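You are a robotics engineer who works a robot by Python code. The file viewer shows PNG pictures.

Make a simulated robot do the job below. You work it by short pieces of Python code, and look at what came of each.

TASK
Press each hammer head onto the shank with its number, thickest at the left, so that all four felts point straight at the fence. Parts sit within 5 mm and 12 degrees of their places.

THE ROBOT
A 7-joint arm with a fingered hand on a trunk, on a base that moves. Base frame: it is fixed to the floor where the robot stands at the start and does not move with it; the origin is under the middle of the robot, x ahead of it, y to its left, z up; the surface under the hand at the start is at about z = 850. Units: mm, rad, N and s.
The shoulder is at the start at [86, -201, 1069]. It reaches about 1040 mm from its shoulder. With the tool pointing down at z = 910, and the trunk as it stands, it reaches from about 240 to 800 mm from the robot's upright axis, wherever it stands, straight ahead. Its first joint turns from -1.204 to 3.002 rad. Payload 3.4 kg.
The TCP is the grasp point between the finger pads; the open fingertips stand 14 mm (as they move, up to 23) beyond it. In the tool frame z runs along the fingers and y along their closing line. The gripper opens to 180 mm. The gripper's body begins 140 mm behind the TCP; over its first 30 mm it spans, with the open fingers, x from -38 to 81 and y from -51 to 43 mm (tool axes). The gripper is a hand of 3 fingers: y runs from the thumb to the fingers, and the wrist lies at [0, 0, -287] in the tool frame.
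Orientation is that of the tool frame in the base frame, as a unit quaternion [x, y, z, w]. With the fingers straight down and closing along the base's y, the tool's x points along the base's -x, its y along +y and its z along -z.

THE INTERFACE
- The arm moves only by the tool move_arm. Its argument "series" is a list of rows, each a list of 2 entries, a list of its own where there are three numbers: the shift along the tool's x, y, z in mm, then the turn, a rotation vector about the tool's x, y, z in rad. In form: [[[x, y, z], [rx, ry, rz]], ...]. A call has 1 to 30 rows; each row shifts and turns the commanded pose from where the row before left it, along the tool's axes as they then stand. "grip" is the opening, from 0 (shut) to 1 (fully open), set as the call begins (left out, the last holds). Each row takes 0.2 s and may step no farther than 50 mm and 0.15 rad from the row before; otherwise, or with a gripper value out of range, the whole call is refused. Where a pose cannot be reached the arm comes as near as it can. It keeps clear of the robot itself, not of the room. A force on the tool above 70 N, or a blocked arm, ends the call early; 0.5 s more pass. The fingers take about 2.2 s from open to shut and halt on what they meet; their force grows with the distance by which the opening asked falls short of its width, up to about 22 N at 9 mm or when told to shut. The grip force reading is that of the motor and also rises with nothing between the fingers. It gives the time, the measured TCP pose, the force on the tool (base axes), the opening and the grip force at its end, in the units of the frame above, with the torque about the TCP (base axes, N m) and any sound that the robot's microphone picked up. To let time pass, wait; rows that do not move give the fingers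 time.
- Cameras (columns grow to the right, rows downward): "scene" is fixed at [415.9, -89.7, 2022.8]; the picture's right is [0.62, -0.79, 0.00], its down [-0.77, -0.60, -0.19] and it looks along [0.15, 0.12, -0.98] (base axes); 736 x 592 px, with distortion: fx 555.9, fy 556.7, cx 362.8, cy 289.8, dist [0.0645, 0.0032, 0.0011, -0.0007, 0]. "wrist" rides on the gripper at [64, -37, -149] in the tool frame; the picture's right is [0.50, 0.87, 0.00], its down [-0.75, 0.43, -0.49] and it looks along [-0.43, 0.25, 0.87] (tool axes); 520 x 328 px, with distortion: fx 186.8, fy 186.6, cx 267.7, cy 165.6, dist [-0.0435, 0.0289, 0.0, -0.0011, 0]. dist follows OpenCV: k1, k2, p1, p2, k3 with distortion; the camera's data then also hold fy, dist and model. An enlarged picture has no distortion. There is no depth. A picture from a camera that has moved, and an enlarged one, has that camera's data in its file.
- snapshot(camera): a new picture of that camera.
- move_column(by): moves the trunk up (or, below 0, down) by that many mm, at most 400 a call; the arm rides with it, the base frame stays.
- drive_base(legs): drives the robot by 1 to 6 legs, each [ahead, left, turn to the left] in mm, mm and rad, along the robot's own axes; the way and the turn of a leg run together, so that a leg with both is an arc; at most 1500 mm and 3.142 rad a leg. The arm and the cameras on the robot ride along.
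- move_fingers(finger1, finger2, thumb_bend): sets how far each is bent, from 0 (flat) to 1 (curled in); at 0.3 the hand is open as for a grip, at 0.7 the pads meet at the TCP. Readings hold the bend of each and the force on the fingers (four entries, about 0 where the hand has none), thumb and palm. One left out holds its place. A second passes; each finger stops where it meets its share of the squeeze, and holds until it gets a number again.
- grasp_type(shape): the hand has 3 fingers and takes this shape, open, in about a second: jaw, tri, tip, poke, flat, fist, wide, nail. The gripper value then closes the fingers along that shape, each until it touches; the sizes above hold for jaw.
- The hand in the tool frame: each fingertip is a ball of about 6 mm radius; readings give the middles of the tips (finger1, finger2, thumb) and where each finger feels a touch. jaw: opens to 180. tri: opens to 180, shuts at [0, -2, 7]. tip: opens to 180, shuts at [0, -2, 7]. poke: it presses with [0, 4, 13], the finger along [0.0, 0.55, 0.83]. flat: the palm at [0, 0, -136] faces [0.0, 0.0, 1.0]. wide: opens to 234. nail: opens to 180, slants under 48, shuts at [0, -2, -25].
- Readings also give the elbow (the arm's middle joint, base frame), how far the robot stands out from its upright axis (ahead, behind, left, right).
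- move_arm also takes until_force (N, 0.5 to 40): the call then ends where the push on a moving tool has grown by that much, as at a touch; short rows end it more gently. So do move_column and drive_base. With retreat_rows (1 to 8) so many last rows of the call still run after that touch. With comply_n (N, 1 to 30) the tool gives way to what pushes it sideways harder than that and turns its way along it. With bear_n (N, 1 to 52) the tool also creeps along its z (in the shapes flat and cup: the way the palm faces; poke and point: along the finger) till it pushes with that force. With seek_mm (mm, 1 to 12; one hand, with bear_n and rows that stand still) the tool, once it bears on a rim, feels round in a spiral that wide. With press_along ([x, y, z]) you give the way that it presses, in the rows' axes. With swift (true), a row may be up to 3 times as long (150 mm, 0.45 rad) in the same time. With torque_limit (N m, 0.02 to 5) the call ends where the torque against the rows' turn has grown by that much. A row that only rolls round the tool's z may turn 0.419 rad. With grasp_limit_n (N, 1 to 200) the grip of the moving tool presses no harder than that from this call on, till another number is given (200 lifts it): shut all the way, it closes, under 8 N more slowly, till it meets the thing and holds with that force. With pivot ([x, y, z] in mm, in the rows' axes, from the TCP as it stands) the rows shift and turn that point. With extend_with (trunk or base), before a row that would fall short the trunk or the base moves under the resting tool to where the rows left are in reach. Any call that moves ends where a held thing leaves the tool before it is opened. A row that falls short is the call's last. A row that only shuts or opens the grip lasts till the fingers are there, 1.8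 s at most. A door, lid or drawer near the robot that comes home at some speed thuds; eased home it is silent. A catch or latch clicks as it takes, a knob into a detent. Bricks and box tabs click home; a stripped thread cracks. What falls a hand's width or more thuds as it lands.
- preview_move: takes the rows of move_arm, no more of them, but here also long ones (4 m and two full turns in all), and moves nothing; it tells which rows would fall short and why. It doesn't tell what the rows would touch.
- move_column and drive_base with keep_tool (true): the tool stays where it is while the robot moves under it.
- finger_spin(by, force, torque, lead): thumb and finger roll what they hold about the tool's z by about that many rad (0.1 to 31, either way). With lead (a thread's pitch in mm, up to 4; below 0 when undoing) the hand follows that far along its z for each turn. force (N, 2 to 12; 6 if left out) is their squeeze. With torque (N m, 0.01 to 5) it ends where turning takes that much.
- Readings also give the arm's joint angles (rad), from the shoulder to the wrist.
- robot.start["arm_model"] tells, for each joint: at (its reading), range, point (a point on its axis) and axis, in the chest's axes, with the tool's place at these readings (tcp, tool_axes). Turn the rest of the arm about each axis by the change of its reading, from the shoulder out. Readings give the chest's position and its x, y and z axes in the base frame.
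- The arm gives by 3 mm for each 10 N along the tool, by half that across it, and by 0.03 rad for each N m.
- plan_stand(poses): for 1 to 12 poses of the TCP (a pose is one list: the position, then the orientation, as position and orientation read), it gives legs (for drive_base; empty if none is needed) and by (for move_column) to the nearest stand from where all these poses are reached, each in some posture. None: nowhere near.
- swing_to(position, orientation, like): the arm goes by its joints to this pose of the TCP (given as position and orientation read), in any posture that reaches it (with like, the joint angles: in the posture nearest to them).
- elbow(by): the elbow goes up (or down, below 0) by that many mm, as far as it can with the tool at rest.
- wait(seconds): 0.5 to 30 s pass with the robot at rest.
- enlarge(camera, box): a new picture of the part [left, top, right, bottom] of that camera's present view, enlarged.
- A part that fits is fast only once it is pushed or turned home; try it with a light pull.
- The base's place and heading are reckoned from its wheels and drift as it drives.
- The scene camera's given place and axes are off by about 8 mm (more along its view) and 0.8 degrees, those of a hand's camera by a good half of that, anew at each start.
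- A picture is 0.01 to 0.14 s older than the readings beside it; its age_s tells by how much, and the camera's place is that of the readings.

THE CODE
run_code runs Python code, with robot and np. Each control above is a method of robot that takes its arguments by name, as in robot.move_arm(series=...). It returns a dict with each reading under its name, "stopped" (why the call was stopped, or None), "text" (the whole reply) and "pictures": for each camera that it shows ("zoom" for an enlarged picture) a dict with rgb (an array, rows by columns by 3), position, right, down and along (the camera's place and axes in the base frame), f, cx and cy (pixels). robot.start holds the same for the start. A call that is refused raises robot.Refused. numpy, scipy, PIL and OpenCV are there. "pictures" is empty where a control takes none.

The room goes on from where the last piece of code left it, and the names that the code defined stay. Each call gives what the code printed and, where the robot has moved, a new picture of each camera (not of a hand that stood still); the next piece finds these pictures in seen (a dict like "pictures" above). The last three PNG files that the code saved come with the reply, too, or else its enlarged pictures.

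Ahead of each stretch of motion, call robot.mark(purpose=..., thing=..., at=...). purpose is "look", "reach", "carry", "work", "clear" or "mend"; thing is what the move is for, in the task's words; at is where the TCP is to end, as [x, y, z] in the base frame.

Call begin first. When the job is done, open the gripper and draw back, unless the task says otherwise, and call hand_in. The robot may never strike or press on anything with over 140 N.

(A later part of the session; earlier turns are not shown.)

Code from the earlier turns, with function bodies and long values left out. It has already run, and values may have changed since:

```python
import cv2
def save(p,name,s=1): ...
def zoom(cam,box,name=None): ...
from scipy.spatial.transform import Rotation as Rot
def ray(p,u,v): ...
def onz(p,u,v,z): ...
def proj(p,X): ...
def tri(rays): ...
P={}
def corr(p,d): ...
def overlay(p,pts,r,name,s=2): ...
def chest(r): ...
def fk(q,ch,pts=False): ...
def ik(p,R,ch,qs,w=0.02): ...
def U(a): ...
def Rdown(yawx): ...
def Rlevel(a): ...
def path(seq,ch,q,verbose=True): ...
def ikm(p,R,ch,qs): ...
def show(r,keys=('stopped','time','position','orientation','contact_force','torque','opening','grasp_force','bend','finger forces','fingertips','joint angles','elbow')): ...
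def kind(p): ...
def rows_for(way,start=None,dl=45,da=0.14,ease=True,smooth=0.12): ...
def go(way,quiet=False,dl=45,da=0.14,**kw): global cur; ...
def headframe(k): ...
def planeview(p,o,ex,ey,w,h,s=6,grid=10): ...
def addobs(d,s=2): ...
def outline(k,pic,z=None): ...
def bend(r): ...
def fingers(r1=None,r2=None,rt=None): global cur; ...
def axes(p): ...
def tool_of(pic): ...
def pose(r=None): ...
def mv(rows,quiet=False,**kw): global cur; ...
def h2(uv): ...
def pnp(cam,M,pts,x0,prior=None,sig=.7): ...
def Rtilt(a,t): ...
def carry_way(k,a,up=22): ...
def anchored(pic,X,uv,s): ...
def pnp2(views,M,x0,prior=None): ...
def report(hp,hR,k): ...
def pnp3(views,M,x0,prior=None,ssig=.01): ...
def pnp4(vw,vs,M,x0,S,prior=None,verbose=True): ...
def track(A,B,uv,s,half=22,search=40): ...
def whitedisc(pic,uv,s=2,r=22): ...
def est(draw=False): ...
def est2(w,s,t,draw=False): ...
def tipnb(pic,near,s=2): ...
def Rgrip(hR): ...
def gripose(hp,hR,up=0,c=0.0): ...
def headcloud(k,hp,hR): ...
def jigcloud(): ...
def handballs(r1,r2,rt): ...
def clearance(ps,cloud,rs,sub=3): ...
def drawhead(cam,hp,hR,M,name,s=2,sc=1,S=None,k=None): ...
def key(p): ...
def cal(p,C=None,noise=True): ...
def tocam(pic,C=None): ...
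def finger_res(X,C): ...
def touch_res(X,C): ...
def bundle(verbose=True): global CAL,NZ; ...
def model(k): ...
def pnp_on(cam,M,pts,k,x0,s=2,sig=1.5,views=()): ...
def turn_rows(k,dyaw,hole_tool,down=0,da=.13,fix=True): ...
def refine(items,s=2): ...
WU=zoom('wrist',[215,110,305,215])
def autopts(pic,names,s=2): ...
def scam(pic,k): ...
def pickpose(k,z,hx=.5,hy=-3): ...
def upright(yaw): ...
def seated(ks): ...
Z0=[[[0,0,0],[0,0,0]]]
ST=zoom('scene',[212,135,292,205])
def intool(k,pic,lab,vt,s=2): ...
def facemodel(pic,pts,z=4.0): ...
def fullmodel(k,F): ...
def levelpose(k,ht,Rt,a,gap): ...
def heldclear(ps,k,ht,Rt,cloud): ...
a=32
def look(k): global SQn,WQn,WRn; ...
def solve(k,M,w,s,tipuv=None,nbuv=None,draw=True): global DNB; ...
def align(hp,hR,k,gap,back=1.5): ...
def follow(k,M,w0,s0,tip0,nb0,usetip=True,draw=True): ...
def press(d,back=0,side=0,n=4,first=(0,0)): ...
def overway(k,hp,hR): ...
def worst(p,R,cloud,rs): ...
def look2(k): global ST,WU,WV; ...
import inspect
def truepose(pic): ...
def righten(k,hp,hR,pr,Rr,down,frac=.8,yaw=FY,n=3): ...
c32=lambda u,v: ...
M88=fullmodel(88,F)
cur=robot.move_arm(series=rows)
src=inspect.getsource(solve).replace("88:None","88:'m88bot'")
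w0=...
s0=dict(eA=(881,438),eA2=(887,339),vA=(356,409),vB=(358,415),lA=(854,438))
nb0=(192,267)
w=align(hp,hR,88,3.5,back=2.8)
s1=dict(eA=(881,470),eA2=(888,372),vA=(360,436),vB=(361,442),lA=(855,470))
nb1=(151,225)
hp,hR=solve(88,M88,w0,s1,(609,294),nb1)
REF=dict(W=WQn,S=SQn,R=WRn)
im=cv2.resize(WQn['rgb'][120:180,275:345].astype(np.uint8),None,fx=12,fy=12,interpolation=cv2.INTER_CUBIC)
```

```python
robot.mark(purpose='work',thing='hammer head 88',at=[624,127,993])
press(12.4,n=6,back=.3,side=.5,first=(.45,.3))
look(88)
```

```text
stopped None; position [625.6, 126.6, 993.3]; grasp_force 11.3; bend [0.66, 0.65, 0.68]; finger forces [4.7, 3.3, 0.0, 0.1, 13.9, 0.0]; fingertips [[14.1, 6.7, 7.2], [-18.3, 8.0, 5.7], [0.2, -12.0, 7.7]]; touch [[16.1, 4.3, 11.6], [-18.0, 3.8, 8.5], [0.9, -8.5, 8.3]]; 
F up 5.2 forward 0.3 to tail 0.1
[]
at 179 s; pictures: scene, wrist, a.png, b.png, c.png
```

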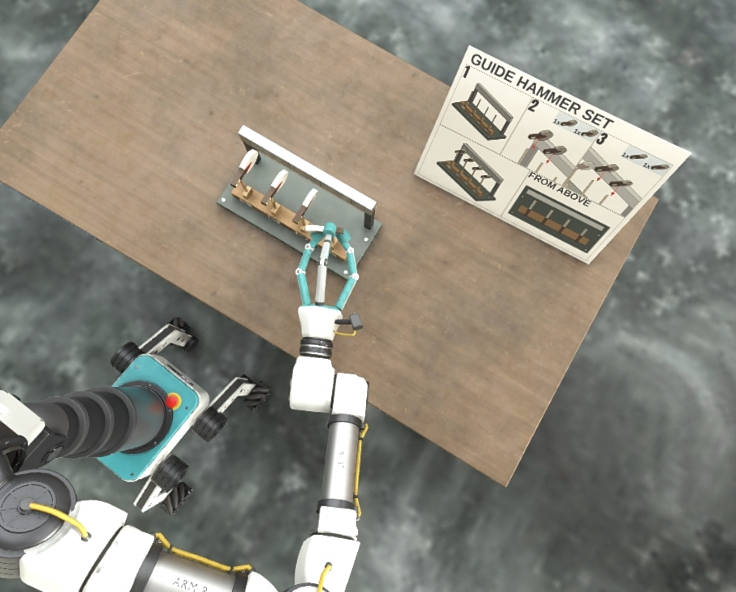

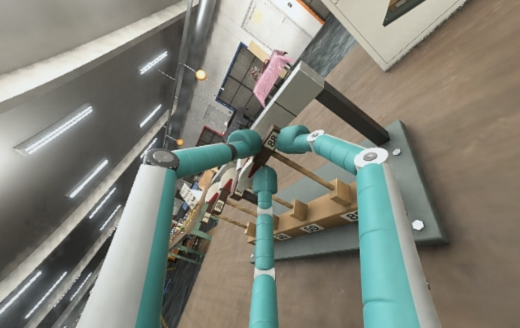

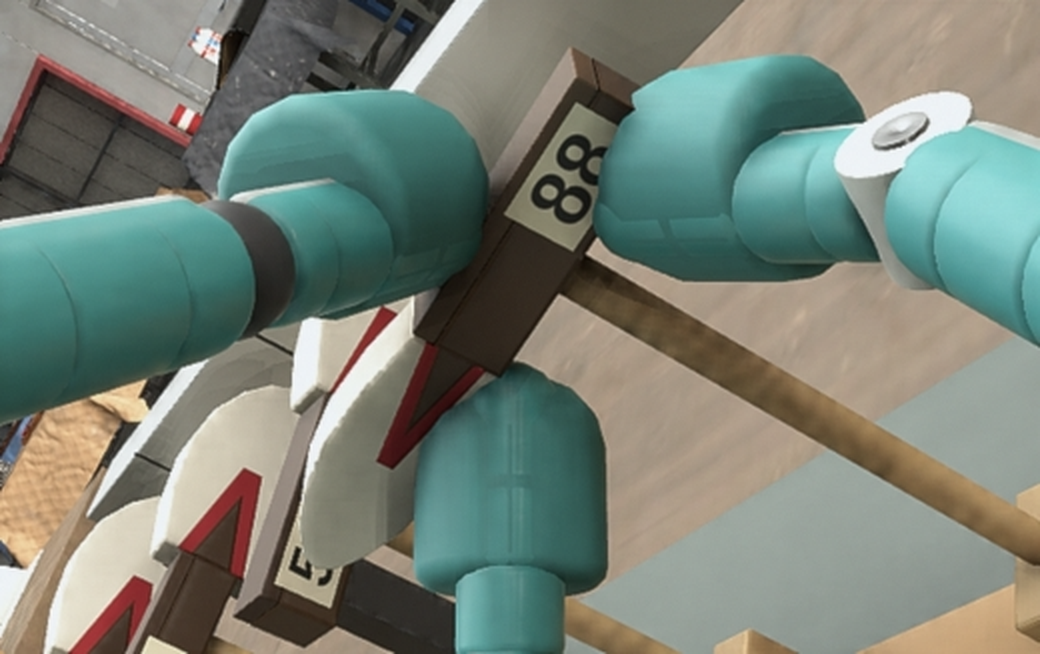

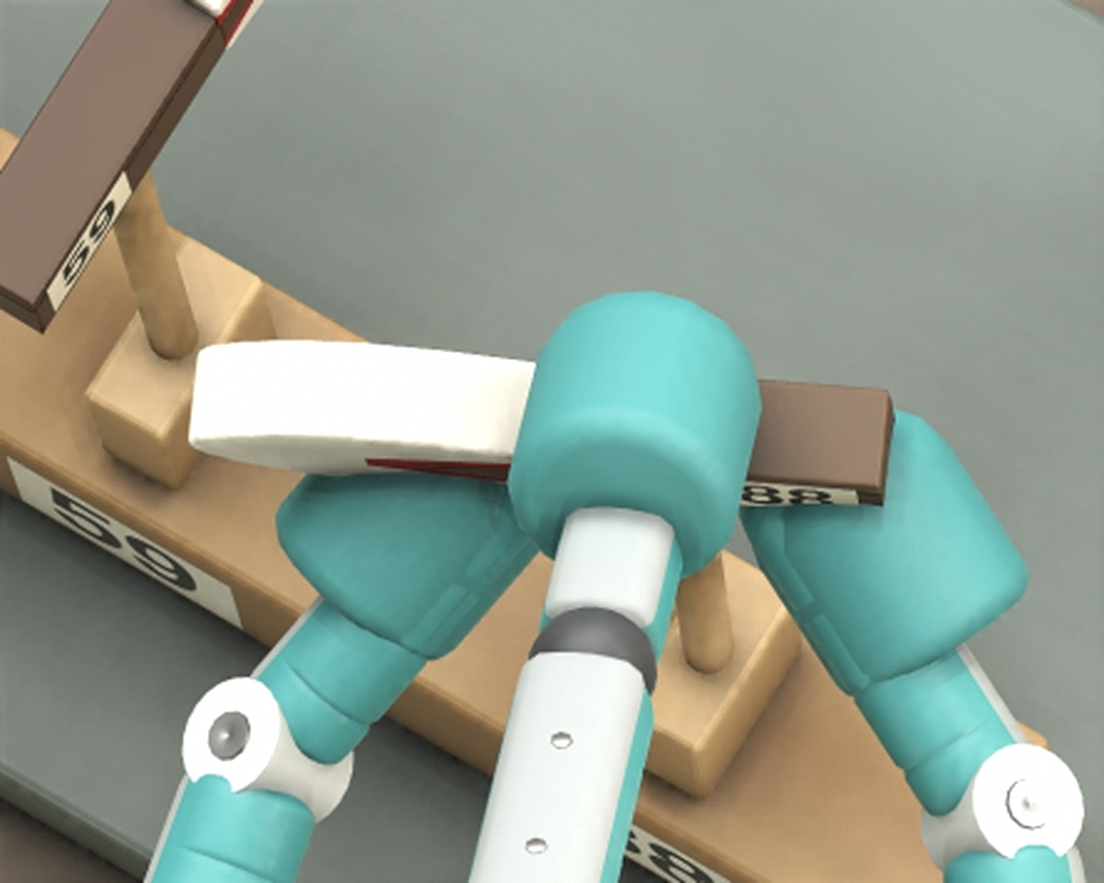

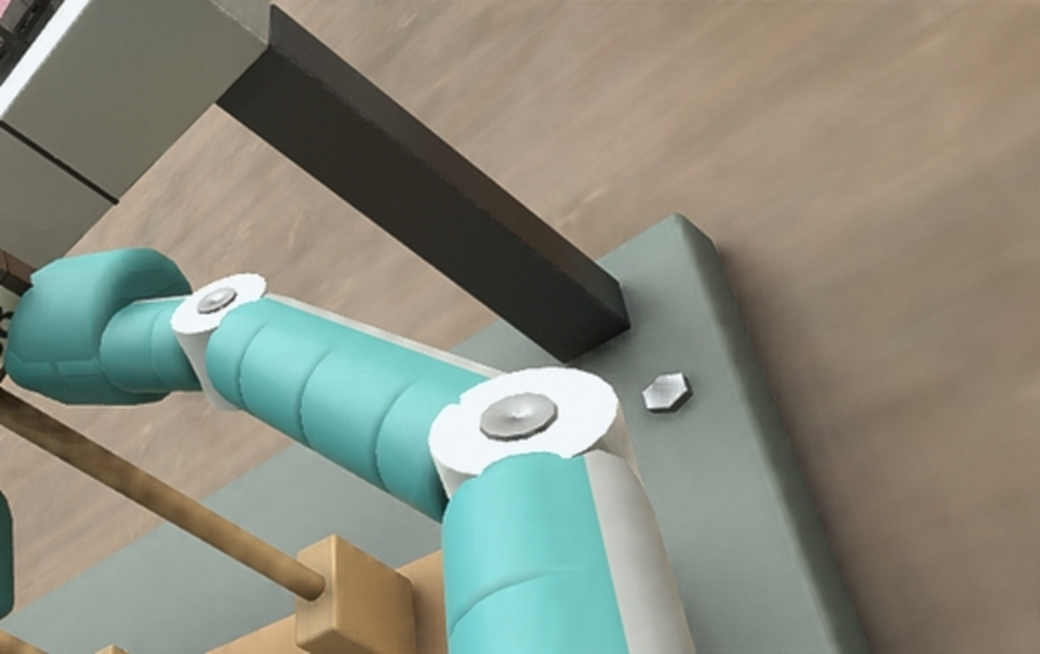

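```python
w1=dict(lA=(577,101),lC=(572,252),lD=(504,213),vA=(376,461),vB=(391,468),tri=(405,434),rA=(427,342),rB=(484,369),eA=(579,77),eA2=(571,46))
s1=dict(eA=(884,488),eA2=(890,391),vA=(365,459),vB=(367,465),lA=(858,490))
hp,hR=solve(88,M88,w1,s1,None,(117,202))
p,R=pose();print('head in tool',R.T@(hp-p))
```

```text
anchor shift [-0.42  0.74  0.5 ]
pos [631.86 131.01 994.71] +- [0.1  0.12 0.11] rot +- [0.74 1.02 0.31] scale [0.4 0.5] slide -1.7 rms 0.89
[('lA', [0.2, 1.0]), ('lC', [0.1, 0.0]), ('lD', [-0.2, 1.5]), ('vA', [-0.8, 0.2]), ('vB', [0.2, 0.5]), ('tri', [0.1, -1.2]), ('rA', [-0.7, 0.6]), ('rB', [0.1, 1.8]), ('eA', [-0.5, -0.1]), ('eA2', [-0.5, 0.3]), ('eA', [0.4, -0.7]), ('eA2', [1.8, 0.1]), ('vA', [1.9, -0.1]), ('vB', [1.9, -0.3]), ('lA', [1.9, -0.2])]
mouth: forward 0.06, to tail -0.13, above tip -2.88; lean forward -2.0, to tail -1.4; yaw 122.6
head in tool [ 0.54 -2.04  7.81]
at 179 s; pictures: a.png, b.png
```

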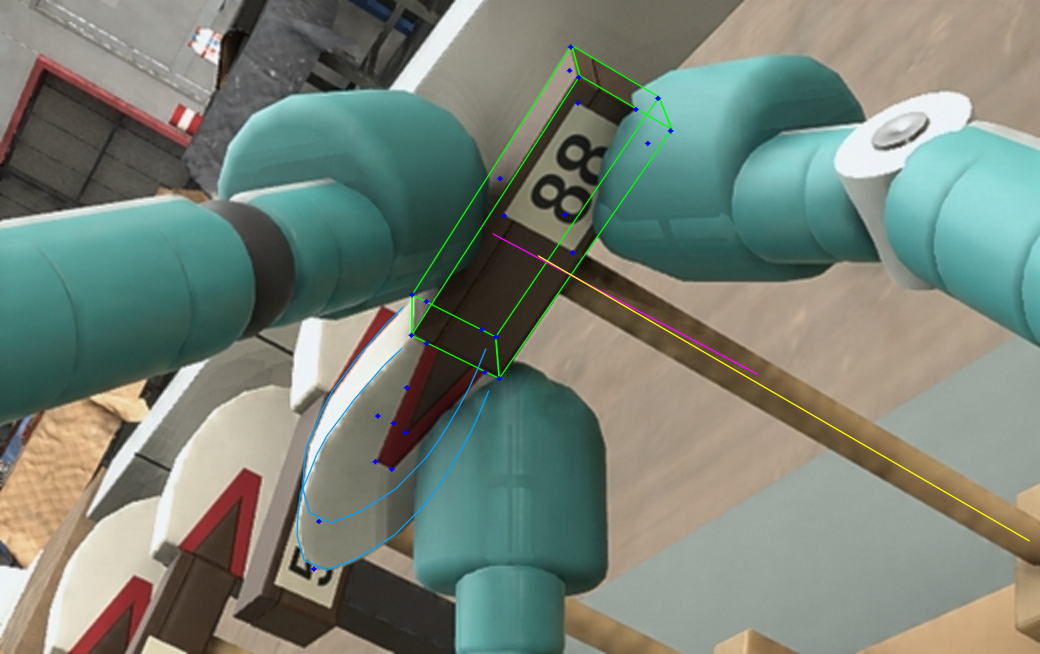

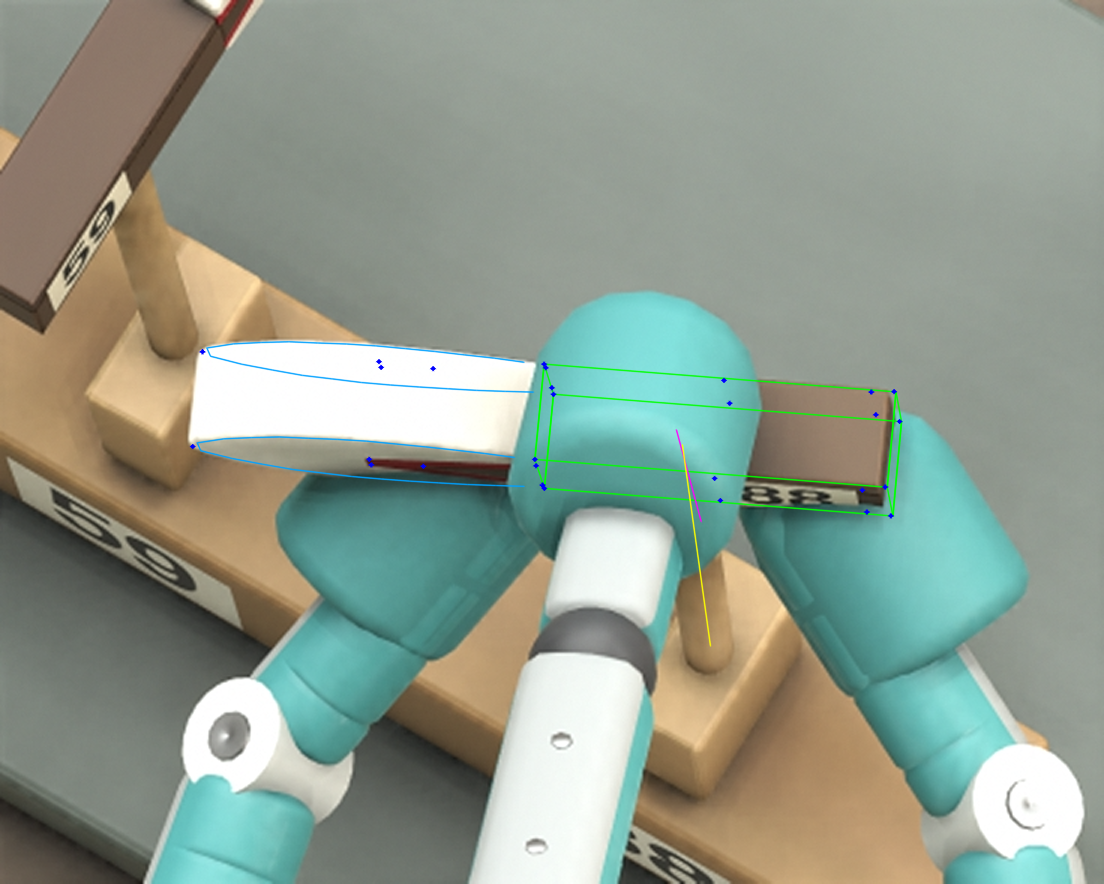

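```python
press(5.0,n=4,back=0,side=.3)
look(88)
```

```text
stopped stopped in row 6: the held thing left the tool; the commanded pose is now the measured one; position [624.5, 127.3, 994.5]; grasp_force 8.1; bend [0.64, 0.64, 0.7]; finger forces [2.1, 2.0, 0.0, 0.0, 11.6, 0.0]; fingertips [[16.2, 12.4, 7.6], [-17.9, 12.2, 7.0], [0.2, -8.7, 8.2]]; touch [[16.2, 6.7, 7.8], [-18.1, 8.1, 8.1], [-0.6, -4.6, 7.9]]; 
F up 9.2 forward -0.6 to tail -0.9
[]
at 181 s; pictures: scene, wrist, a.png, b.png, c.png
```

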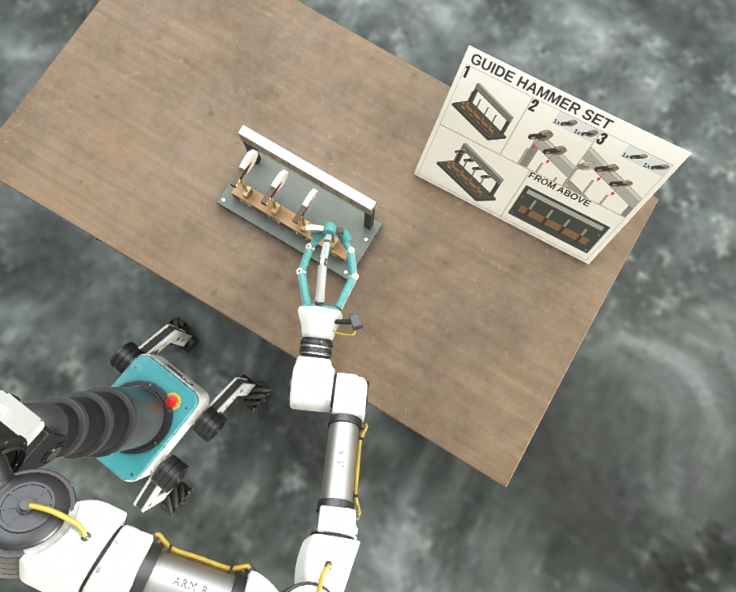

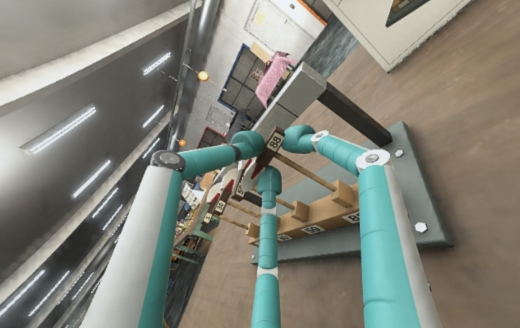

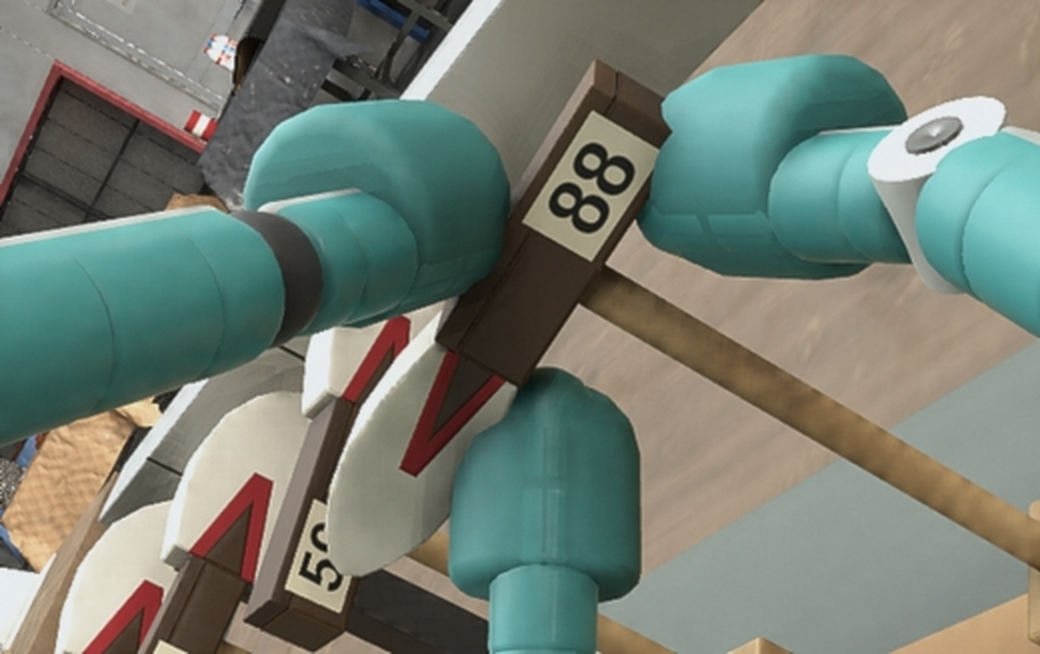

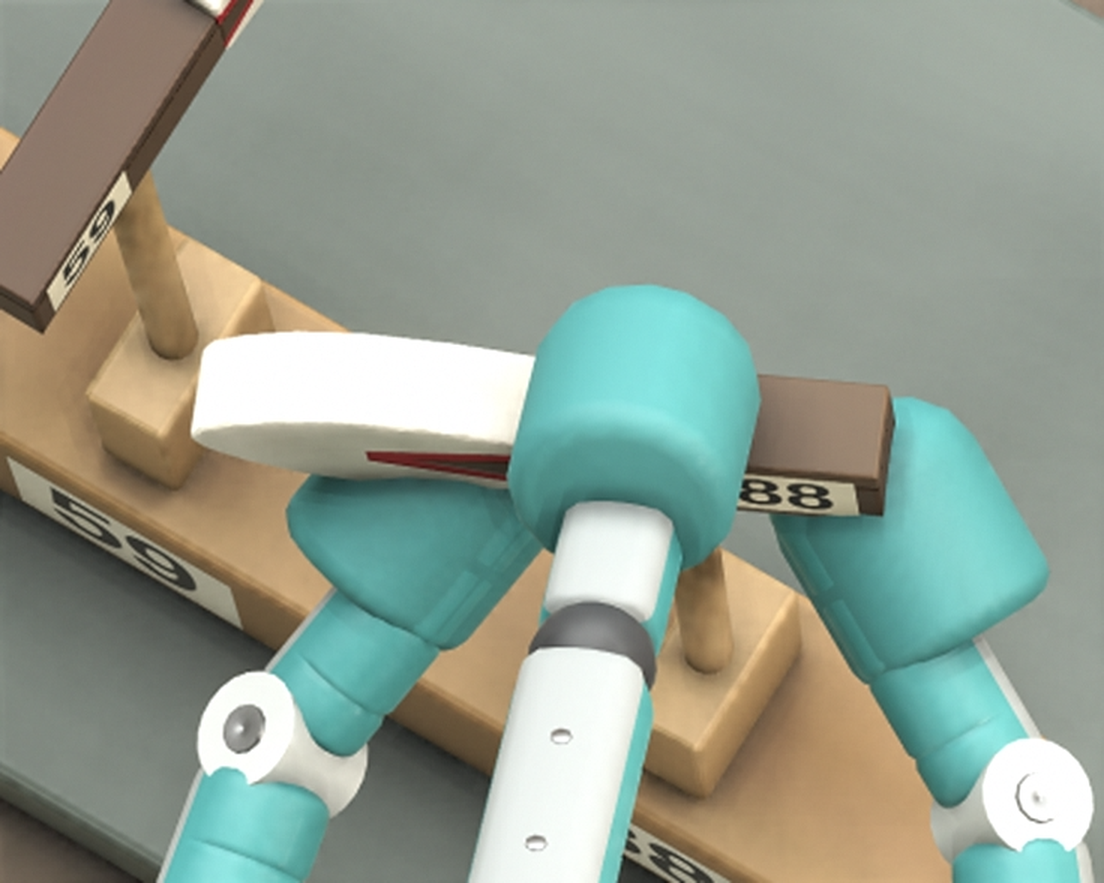

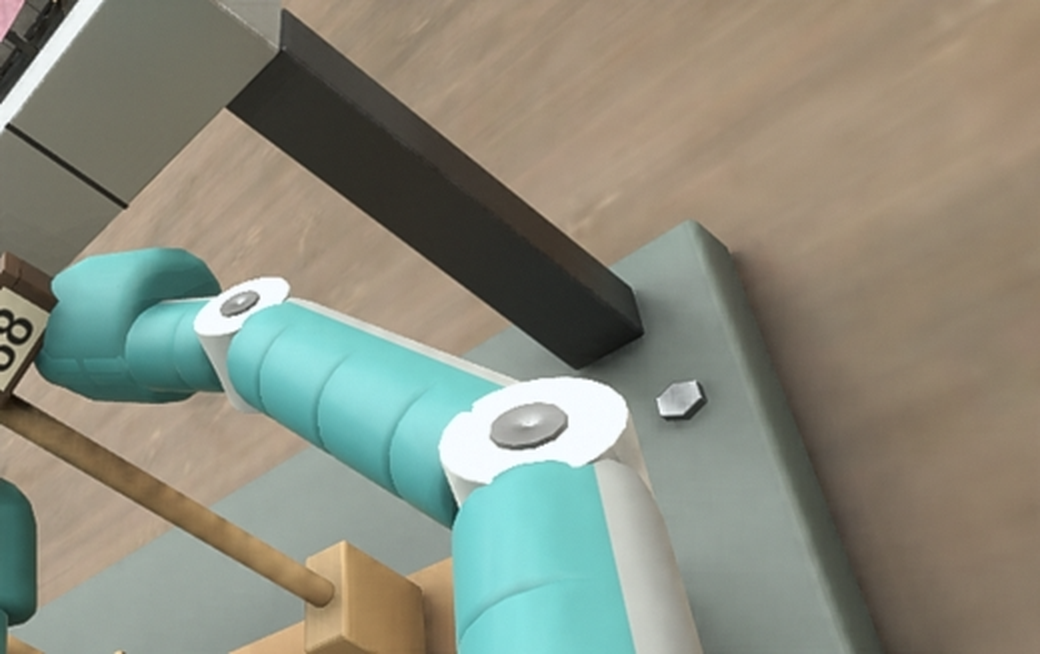

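```python
print(cur['text'])
w1=dict(lA=(591,111),lB=(660,151),lC=(591,262),lD=(522,222),vA=(400,469),vB=(416,476),tri=(429,440),rA=(447,350),rB=(504,379),eA=(593,86),eA2=(597,59))
s1=dict(eA=(881,478),eA2=(888,386),vA=(367,452),vB=(368,461),lA=(855,483),lB=(858,513),eB=(883,516))
hp,hR=solve(88,M88,w1,s1,None,(125,207))
p,R=pose();print('head in tool',R.T@(hp-p))
```

```text
time: 180.7
position: [624.5, 127.3, 994.5]
orientation: [0.634, -0.332, 0.36, -0.598]
contact_force: [0.1, 0.8, 7.1]
mean force: [-0.99, 0.44, 9.2]
torque: [0.03, -0.06, 0.06]
opening: 11.1
grasp_force: 8.1
shape: fingers
bend: [0.64, 0.64, 0.7]
finger forces: [2.1, 2.0, 0.0, 0.0, 11.6, 0.0]
fingertips: [[16.2, 12.4, 7.6], [-17.9, 12.2, 7.0], [0.2, -8.7, 8.2]]
touch: [[16.2, 6.7, 7.8], [-18.1, 8.1, 8.1], [-0.6, -4.6, 7.9]]
joint angles: [0.955, 1.363, -1.419, 1.862, -1.841, -0.408, -0.082]
elbow: [124.4, -213.2, 1161.4]
joints allow a turn about the tool's z of: [2.967, -2.967]
trunk travel left (down, up): [-332.0, 211.0]
robot x, y, heading: [-0.3, 356.8, 0.001]
stands out: [649.0, 262.0, 259.0, 648.0]
chest position: [16.4, 351.5, 1224.9]
chest axes: [[0.9988, 0.0008, -0.0487], [-0.0006, 1.0, 0.0051], [0.0487, -0.005, 0.9988]]
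stopped in row 6: the held thing left the tool; the commanded pose is now the measured one
anchor shift [-0.25  0.65  0.74]
pos [632.42 131.62 992.85] +- [0.1  0.1  0.13] rot +- [0.66 1.01 0.26] scale [-0.2 -0.2] slide -0.6 rms 1.1
[('lA', [0.2, 0.4]), ('lB', [1.5, 1.4]), ('lC', [-0.7, 0.1]), ('lD', [-0.7, 1.1]), ('vA', [-0.5, -0.3]), ('vB', [-0.3, 0.5]), ('tri', [-0.4, 0.0]), ('rA', [0.1, 0.3]), ('rB', [0.8, 1.5]), ('eA', [-0.8, -0.0]), ('eA2', [-2.8, 0.5]), ('eA', [-0.4, -0.5]), ('eA2', [1.4, -0.1]), ('vA', [1.7, -0.0]), ('vB', [2.4, -0.6]), ('lA', [1.3, -0.8]), ('lB', [2.7, -0.4]), ('eB', [2.3, 0.8])]
mouth: forward 0.23, to tail -0.19, above tip -4.72; lean forward 4.1, to tail -2.9; yaw 121.9
head in tool [0.37 0.93 8.96]
at 181 s; pictures: a.png, b.png
```

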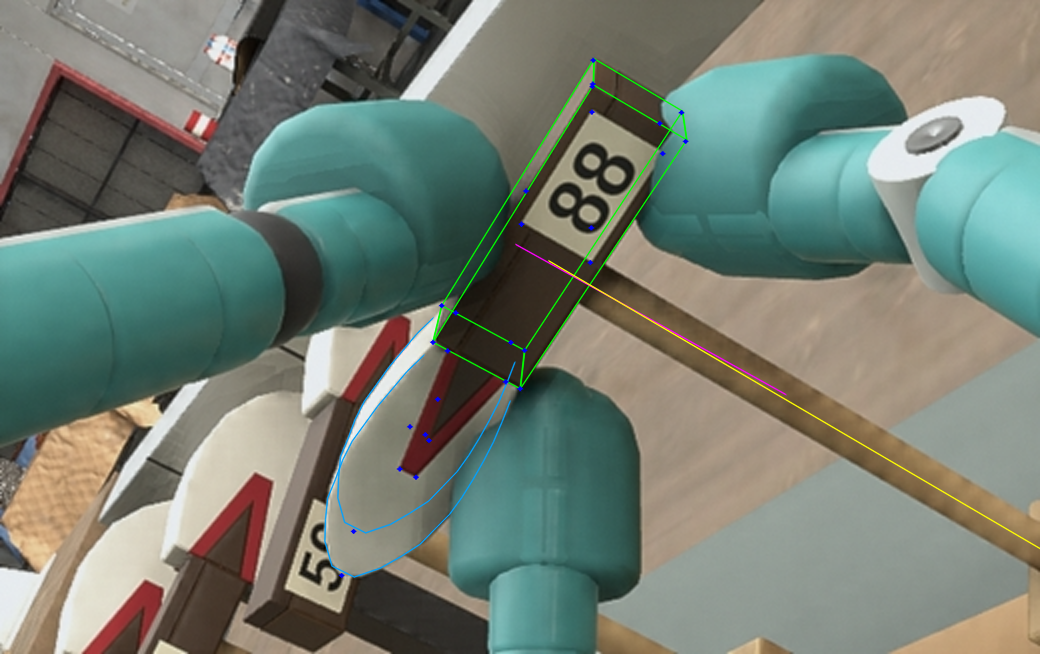

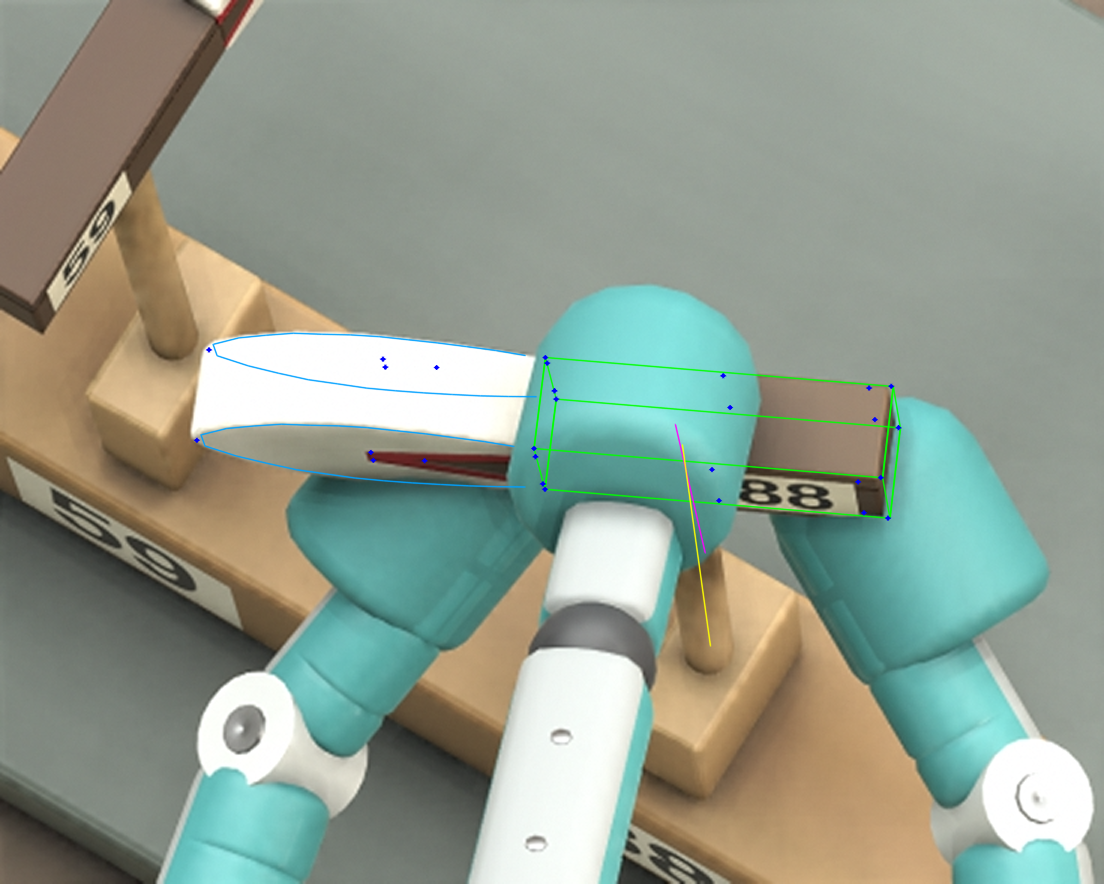

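```python
hp88,hR88=hp,hR
p,R=pose();way=overway(88,hp,hR);way[0]=(way[0][0]-[0,0,4],way[0][1]);way[-1]=(way[-1][0]+[0,0,.5],way[-1][1])
rows,ps=rows_for(way,start=(p-[0,0,4],R))
cloud=np.vstack([jigcloud(),seated([1,30,59])])
c1,c2=clearance(ps,headcloud(88,hp,hR),(32,32,32)),clearance(ps,cloud,(32,32,32));print(c1,c2)
pv=robot.preview_move(series=rows)['text'];print(pv)
assert min(c1)>=4 and min(c2)>=5 and pv.startswith('every row')
robot.mark(purpose='reach',thing='hammer head 88',at=way[-1][0].round().tolist())
cur=robot.move_arm(series=Z0+rows,grip=0.285);show(cur);print(way[-1][0],pose()[0])
look2(88)
```

```text
[3, 15, 25, 28, 30, 32, 33, 32, 29, 25, 22, 17, 9] [22, 31, 39, 41, 44, 46, 48, 48, 45, 42, 37, 30, 21]
would fall short: row 3, 4, 5 (row 3: the arm can't take that pose from this posture; short by 5.0 mm and 0.087 rad; another posture of the arm reaches the last pose; with extend_with the robot looks for a place from which the rows are in reach)
fingertips at the last pose, as now bent (base frame): [[627.0, 108.0, 993.0], [609.0, 136.0, 994.0], [635.0, 133.0, 992.0]]
Traceback (most recent call last):
  File "code161", line 7, in <module>
    assert min(c1)>=4 and min(c2)>=5 and pv.startswith('every row')
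           ^^^^^^^^^^^^^^^^^^^^^^^^^^^^^^^^^^^^^^^^^^^^^^^^^^^^^^^^
AssertionError
at 181 s; pictures: scene, wrist
```

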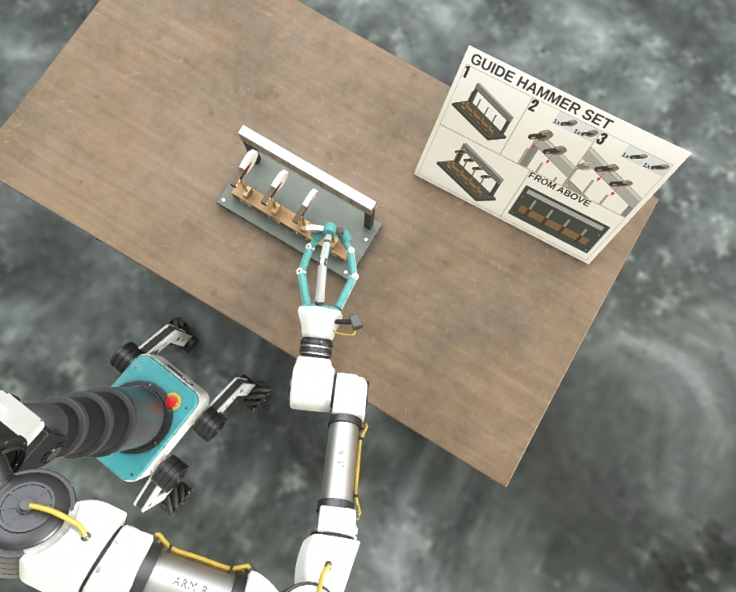

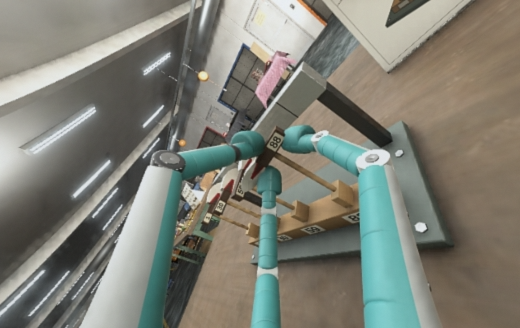

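```python
def overway2(k,hp,hR,dl,back=32):
    p,R=pose0;yw=np.degrees(np.arctan2(hR[1,0],hR[0,0]));Rg=Rdown(yw+180);S=P[f's{k}']
    g=S+[0,0,2.0]-Rg@[0,-4.5,6.5]
    return [(p-14*U(a)+[0,0,-3.5],R),(p-back*U(a)+[0,0,14],Rtilt(a+dl,74)),(p-20*U(a)+[0,0,44],Rtilt(a+dl,36)),(g+[0,0,27],Rg),(g,Rg)]
pose0=pose();p,R=pose0
for dl in(-12,-8,-4,0,3,5,8,12):
    way=overway2(88,hp88,hR88,dl);rows,ps=rows_for(way,start=(p-[0,0,4],R))
    print(dl,len(rows),robot.preview_move(series=rows)['text'].splitlines()[0][:170])
```

```text
-12 14 every row is in reach
-8 13 every row is in reach
-4 13 every row is in reach
0 13 would fall short: row 3, 4, 5 (row 3: the arm can't take that pose from this posture; short by 5.0 mm and 0.087 rad; another posture of the arm reaches the last pose; wit
3 13 would fall short: row 3, 4, 5, 6, 7, 8, 9, 10, 11, 12 (row 3: the arm can't take that pose from this posture; short by 8.0 mm and 0.122 rad; another posture of the arm re
5 13 would fall short: row 3, 4, 5, 6, 7, 8, 9, 10, 11, 12 (row 3: joint 5 at its end (1 is at the shoulder); short by 8.0 mm and 0.122 rad; another posture of the arm reaches
8 13 would fall short: row 3, 4, 5, 6, 7, 8, 9, 10, 11, 12 (row 3: joint 5 at its end (1 is at the shoulder); short by 8.0 mm and 0.122 rad; another posture of the arm reaches
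12 14 would fall short: row 3, 4, 5, 6, 7, 8, 9, 10, 11, 12, 13 (row 3: joint 5 at its end (1 is at the shoulder); short by 6.0 mm and 0.105 rad; another posture of the arm rea
at 181 s; pictures: scene, wrist
```

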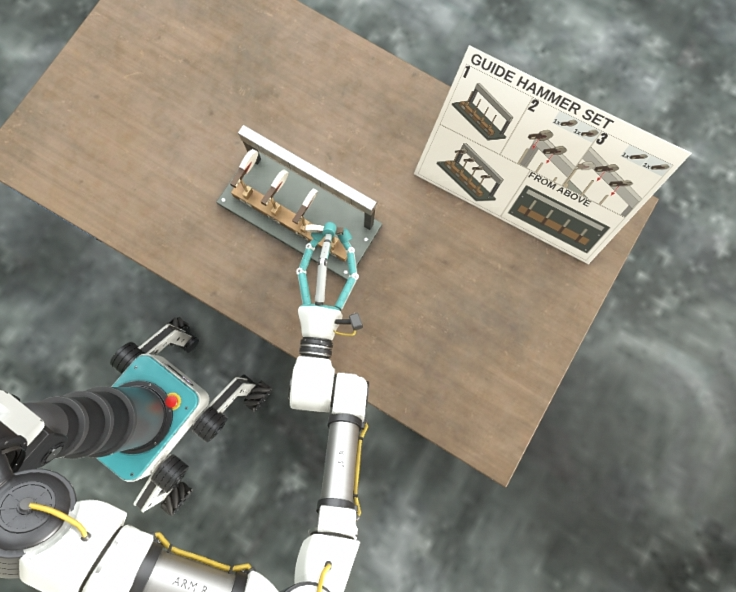

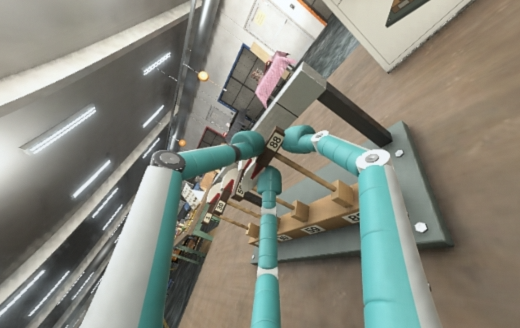

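```python
AM=robot.start['arm_model'];print(AM if len(str(AM))<1800 else str(AM)[:1800])
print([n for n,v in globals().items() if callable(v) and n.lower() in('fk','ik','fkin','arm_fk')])
```

```text
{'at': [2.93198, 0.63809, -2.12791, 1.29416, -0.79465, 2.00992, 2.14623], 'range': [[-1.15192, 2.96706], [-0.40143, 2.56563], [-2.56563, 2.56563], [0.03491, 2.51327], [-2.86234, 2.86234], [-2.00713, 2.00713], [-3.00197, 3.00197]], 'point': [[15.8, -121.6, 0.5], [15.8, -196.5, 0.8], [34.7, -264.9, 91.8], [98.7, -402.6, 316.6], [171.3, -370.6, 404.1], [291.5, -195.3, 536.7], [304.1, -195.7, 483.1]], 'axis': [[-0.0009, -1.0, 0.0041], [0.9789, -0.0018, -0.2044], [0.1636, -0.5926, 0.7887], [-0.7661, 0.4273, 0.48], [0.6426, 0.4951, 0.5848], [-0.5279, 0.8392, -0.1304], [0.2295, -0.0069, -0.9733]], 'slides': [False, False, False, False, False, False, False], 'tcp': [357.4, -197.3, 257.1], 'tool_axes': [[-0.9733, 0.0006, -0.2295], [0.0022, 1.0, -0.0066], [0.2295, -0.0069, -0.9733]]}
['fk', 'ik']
at 181 s; pictures: none, as the robot has not moved
```

```python
ch=(np.array(cur['chest position'],float),np.array(cur['chest axes']).T);qn=np.array(cur['joint angles'])
try:
    print(fk(qn,ch)[0],pose0[0])
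    for dl in(-10,-7,-5,-3,0):
        way=overway2(88,hp88,hR88,dl);rows,ps=rows_for(way,start=(p-[0,0,4],R));q=qn.copy();Q=[];prev=(p-[0,0,4],R);E=[]
        for pp,RR in ps:
            for t in(.5,1):
                q,e=ik(prev[0]+(pp-prev[0])*t,prev[1]@Rot.from_rotvec(Rot.from_matrix(prev[1].T@RR).as_rotvec()*t).as_matrix(),ch,q,w=.05);E.append(e)
            Q.append(q);prev=(pp,RR)
        Q=np.array(Q);print(dl,'j5',Q[:,4].round(2),'j6',Q[:,5].round(2),'end',Q[-1].round(2),'err',round(max(E),1))
        print('   ',clearance(ps,headcloud(88,hp88,hR88),(32,32,32)),min(clearance(ps,cloud,(32,32,32))))
except Exception as e: print(repr(e))
```

```text
[621.29 131.88 997.67] [624.56 127.34 993.96]
-10 j5 [-1.82 -1.38 -0.72 -0.1   0.42  0.79  1.04  1.23  1.38  1.49  1.58  1.65  1.68  1.66] j6 [-0.4  -0.32 -0.38 -0.45 -0.62 -0.8  -0.98 -1.14 -1.27 -1.39 -1.51 -1.62 -1.68 -1.65] end [ 1.73  0.76 -1.56  1.66  1.66 -1.65 -2.8 ] err 0.3
    [3, 13, 19, 21, 24, 25, 27, 29, 29, 26, 23, 21, 17, 9] 21
-7 j5 [-1.83 -1.42 -0.61  0.19  0.69  1.    1.21  1.37  1.5   1.59  1.67  1.71  1.68] j6 [-0.39 -0.26 -0.29 -0.44 -0.65 -0.85 -1.04 -1.19 -1.33 -1.46 -1.58 -1.66 -1.62] end [ 1.76  0.76 -1.61  1.66  1.68 -1.62 -2.8 ] err 0.5
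    [3, 14, 21, 24, 26, 28, 30, 30, 28, 24, 21, 18, 9] 21
-5 j5 [-1.85 -1.55 -0.66  0.27  0.76  1.05  1.25  1.4   1.52  1.62  1.69  1.73  1.71] j6 [-0.39 -0.22 -0.21 -0.4  -0.62 -0.82 -1.01 -1.16 -1.3  -1.43 -1.55 -1.63 -1.59] end [ 1.8   0.76 -1.67  1.66  1.71 -1.59 -2.81] err 0.9
    [3, 14, 22, 26, 27, 29, 31, 31, 28, 25, 21, 18, 9] 21
-3 j5 [-1.87 -1.72 -1.94 -1.79 -1.72 -1.69 -1.68 -1.66 -1.66 -1.66 -1.66 -1.67 -1.68] j6 [-0.38 -0.18  0.13  0.37  0.64  0.89  1.12  1.31  1.48  1.62  1.74  1.81  1.78] end [ 1.57  0.72 -1.31  1.25 -1.68  1.78 -0.04] err 1.4
    [3, 15, 23, 27, 28, 30, 32, 32, 29, 25, 22, 17, 9] 21
0 j5 [-1.9  -2.04 -1.53 -1.53 -1.57 -1.55 -1.52 -1.49 -1.46 -1.43 -1.4  -1.38 -1.4 ] j6 [-0.38 -0.13  0.03  0.29  0.54  0.76  0.96  1.12  1.27  1.4   1.52  1.6   1.56] end [ 1.83  0.72 -1.78  1.25 -1.4   1.56 -0.04] err 6.5
    [3, 15, 24, 28, 30, 31, 33, 32, 29, 25, 22, 17, 9] 21
at 181 s; pictures: none, as the robot has not moved
```

```python
for dl in(-3,-3.5,-4):
    way=overway2(88,hp88,hR88,dl);rows,ps=rows_for(way[:-1],start=(p-[0,0,4],R));pv=robot.preview_move(series=rows)['text'];print(dl,pv[:120])
    if pv.startswith('every row'): break
assert pv.startswith('every row')
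print(clearance(ps,headcloud(88,hp88,hR88),(32,32,32)))
g88,Rg88=way[-1]
robot.mark(purpose='reach',thing='hammer head 88',at=g88.round().tolist())
cur=robot.move_arm(series=Z0+rows,grip=0.285);show(cur);p,R=pose();print(p-way[-2][0],np.degrees(Rot.from_matrix(R@Rg88.T).as_rotvec()))
look2(88)
```

```text
-3 every row is in reach
fingertips at the last pose, as now bent (base frame): [[627.0, 109.0, 1020.0], [610.0, 137.0, 102
[3, 14, 23, 26, 28, 29, 31, 32, 32, 30, 26, 22, 20]
stopped None; time 187.2; position [628.1, 130.6, 1028.7]; orientation [0.875, -0.484, -0.005, 0.004]; contact_force [0.2, -0.2, -0.4]; torque [0.0, 0.03, 0.01]; opening 52.7; grasp_force 0.0; bend [0.58, 0.59, 0.58]; finger forces [0.0, 0.0, 0.0, 0.0, 0.0, 0.0]; fingertips [[27.4, 15.7, 6.7], [-27.0, 15.6, 7.2], [-0.1, -31.2, 7.7]]; joint angles [1.51, 0.677, -1.115, 1.258, -1.782, 1.923, -0.033]; elbow [352.6, -60.6, 1204.9]; 
[ 0.47  0.67 -0.39] [-0.27  0.66  0.2 ]
at 187 s; pictures: scene, wrist, a.png, b.png
```

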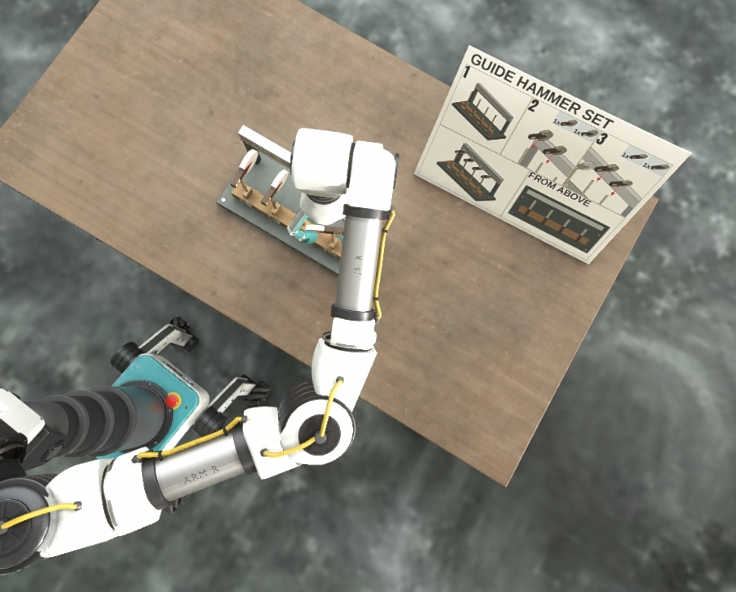

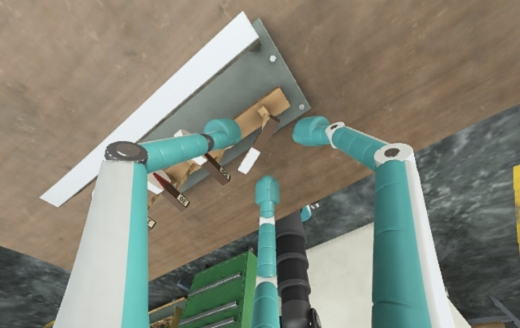

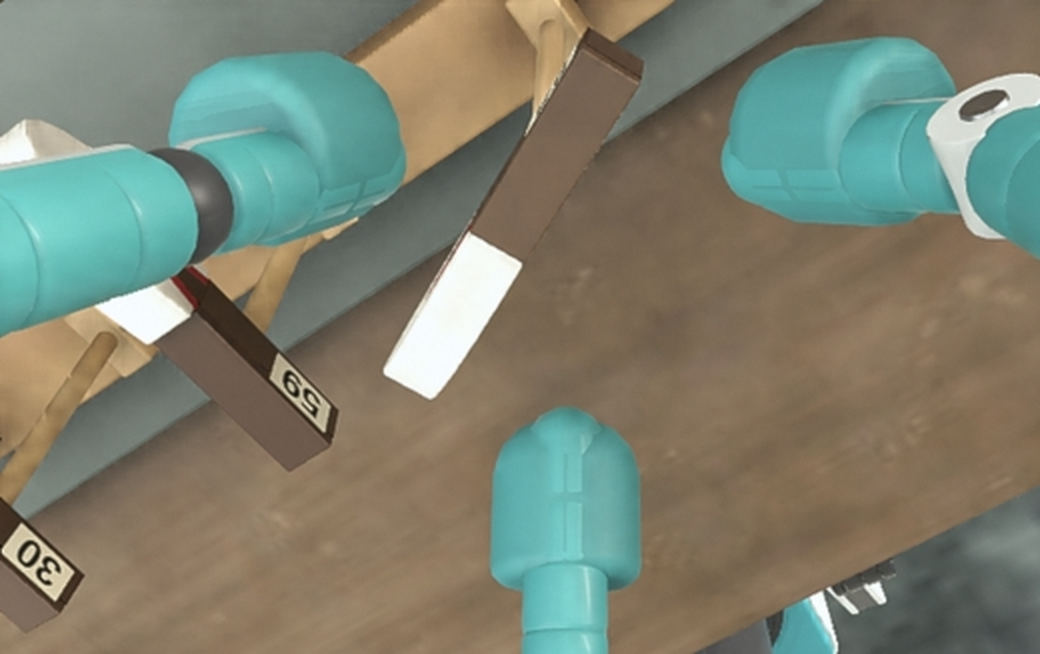

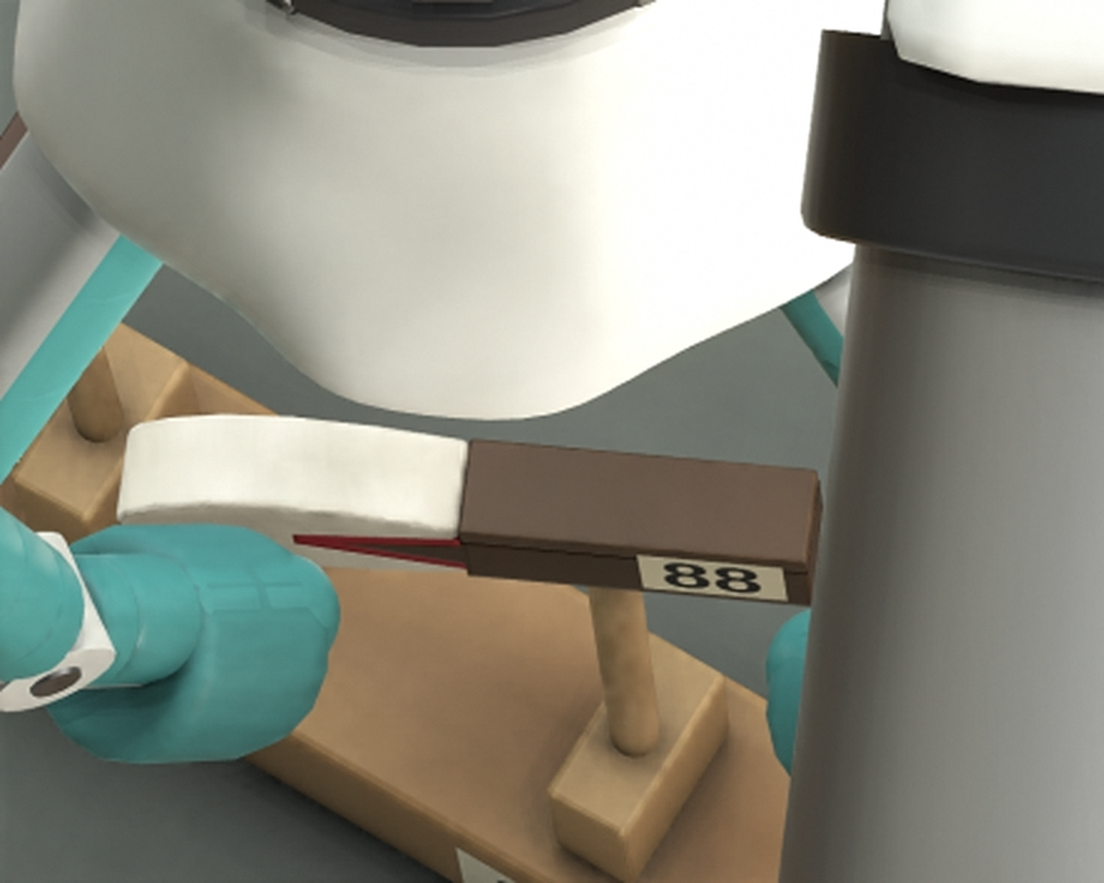

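```python
WV=zoom('wrist',[240,40,340,130]);save(WV,'c.png',2)
refine([(WU,'b88',552,27),(WU,'b30',105,341)])
pr,Rr=truepose(WU)
w=dict(eA2=(583,42),eA=(640,80),eB2=(589,28),eB=(643,62),tip2=(384,372),mA2=(469,232),mA=(522,264))
s=dict(vA=(293,535),vB=(295,543),lD=(638,555),lC=(642,588),lA=(783,567),lB=(787,600),eA=(808,564),eA2=(816,470),mA=(461,539),mA2=(470,441),mB=(468,573))
hp,hR=pnp_on(cal(WU),M88,w,88,(hp88,hR88),views=[(scam(ST,88),s,1.5)])
print(pr,'head in tool',Rr.T@(hp-pr),'tip in tool',Rr.T@(P['s88']-pr))
drawhead(cal(WU),hp,hR,M88,'a.png',2,1,P['s88'],88);drawhead(scam(ST,88),hp,hR,M88,'b.png',1.5,1,P['s88'],88)
```

```text
pose fix [-1.9   1.58 -0.15  0.05  0.11 -0.03] res mm [-0.1  0.4  0.1 -0.2]
pos [631.77 131.27 993.92] +- [0.06 0.07 0.24] rot+- [0.43 0.66 0.14] rms 1.25 off [-0.57  0.15]
yaw 121.7 lean: to thumb side 5.2, to tail -2.1; depth 3.6
[ 626.62  130.88 1026.81] head in tool [ 2.53 -5.01 32.81] tip in tool [ 3.09 -5.12 35.03]
at 187 s; pictures: c.png, a.png, b.png
```

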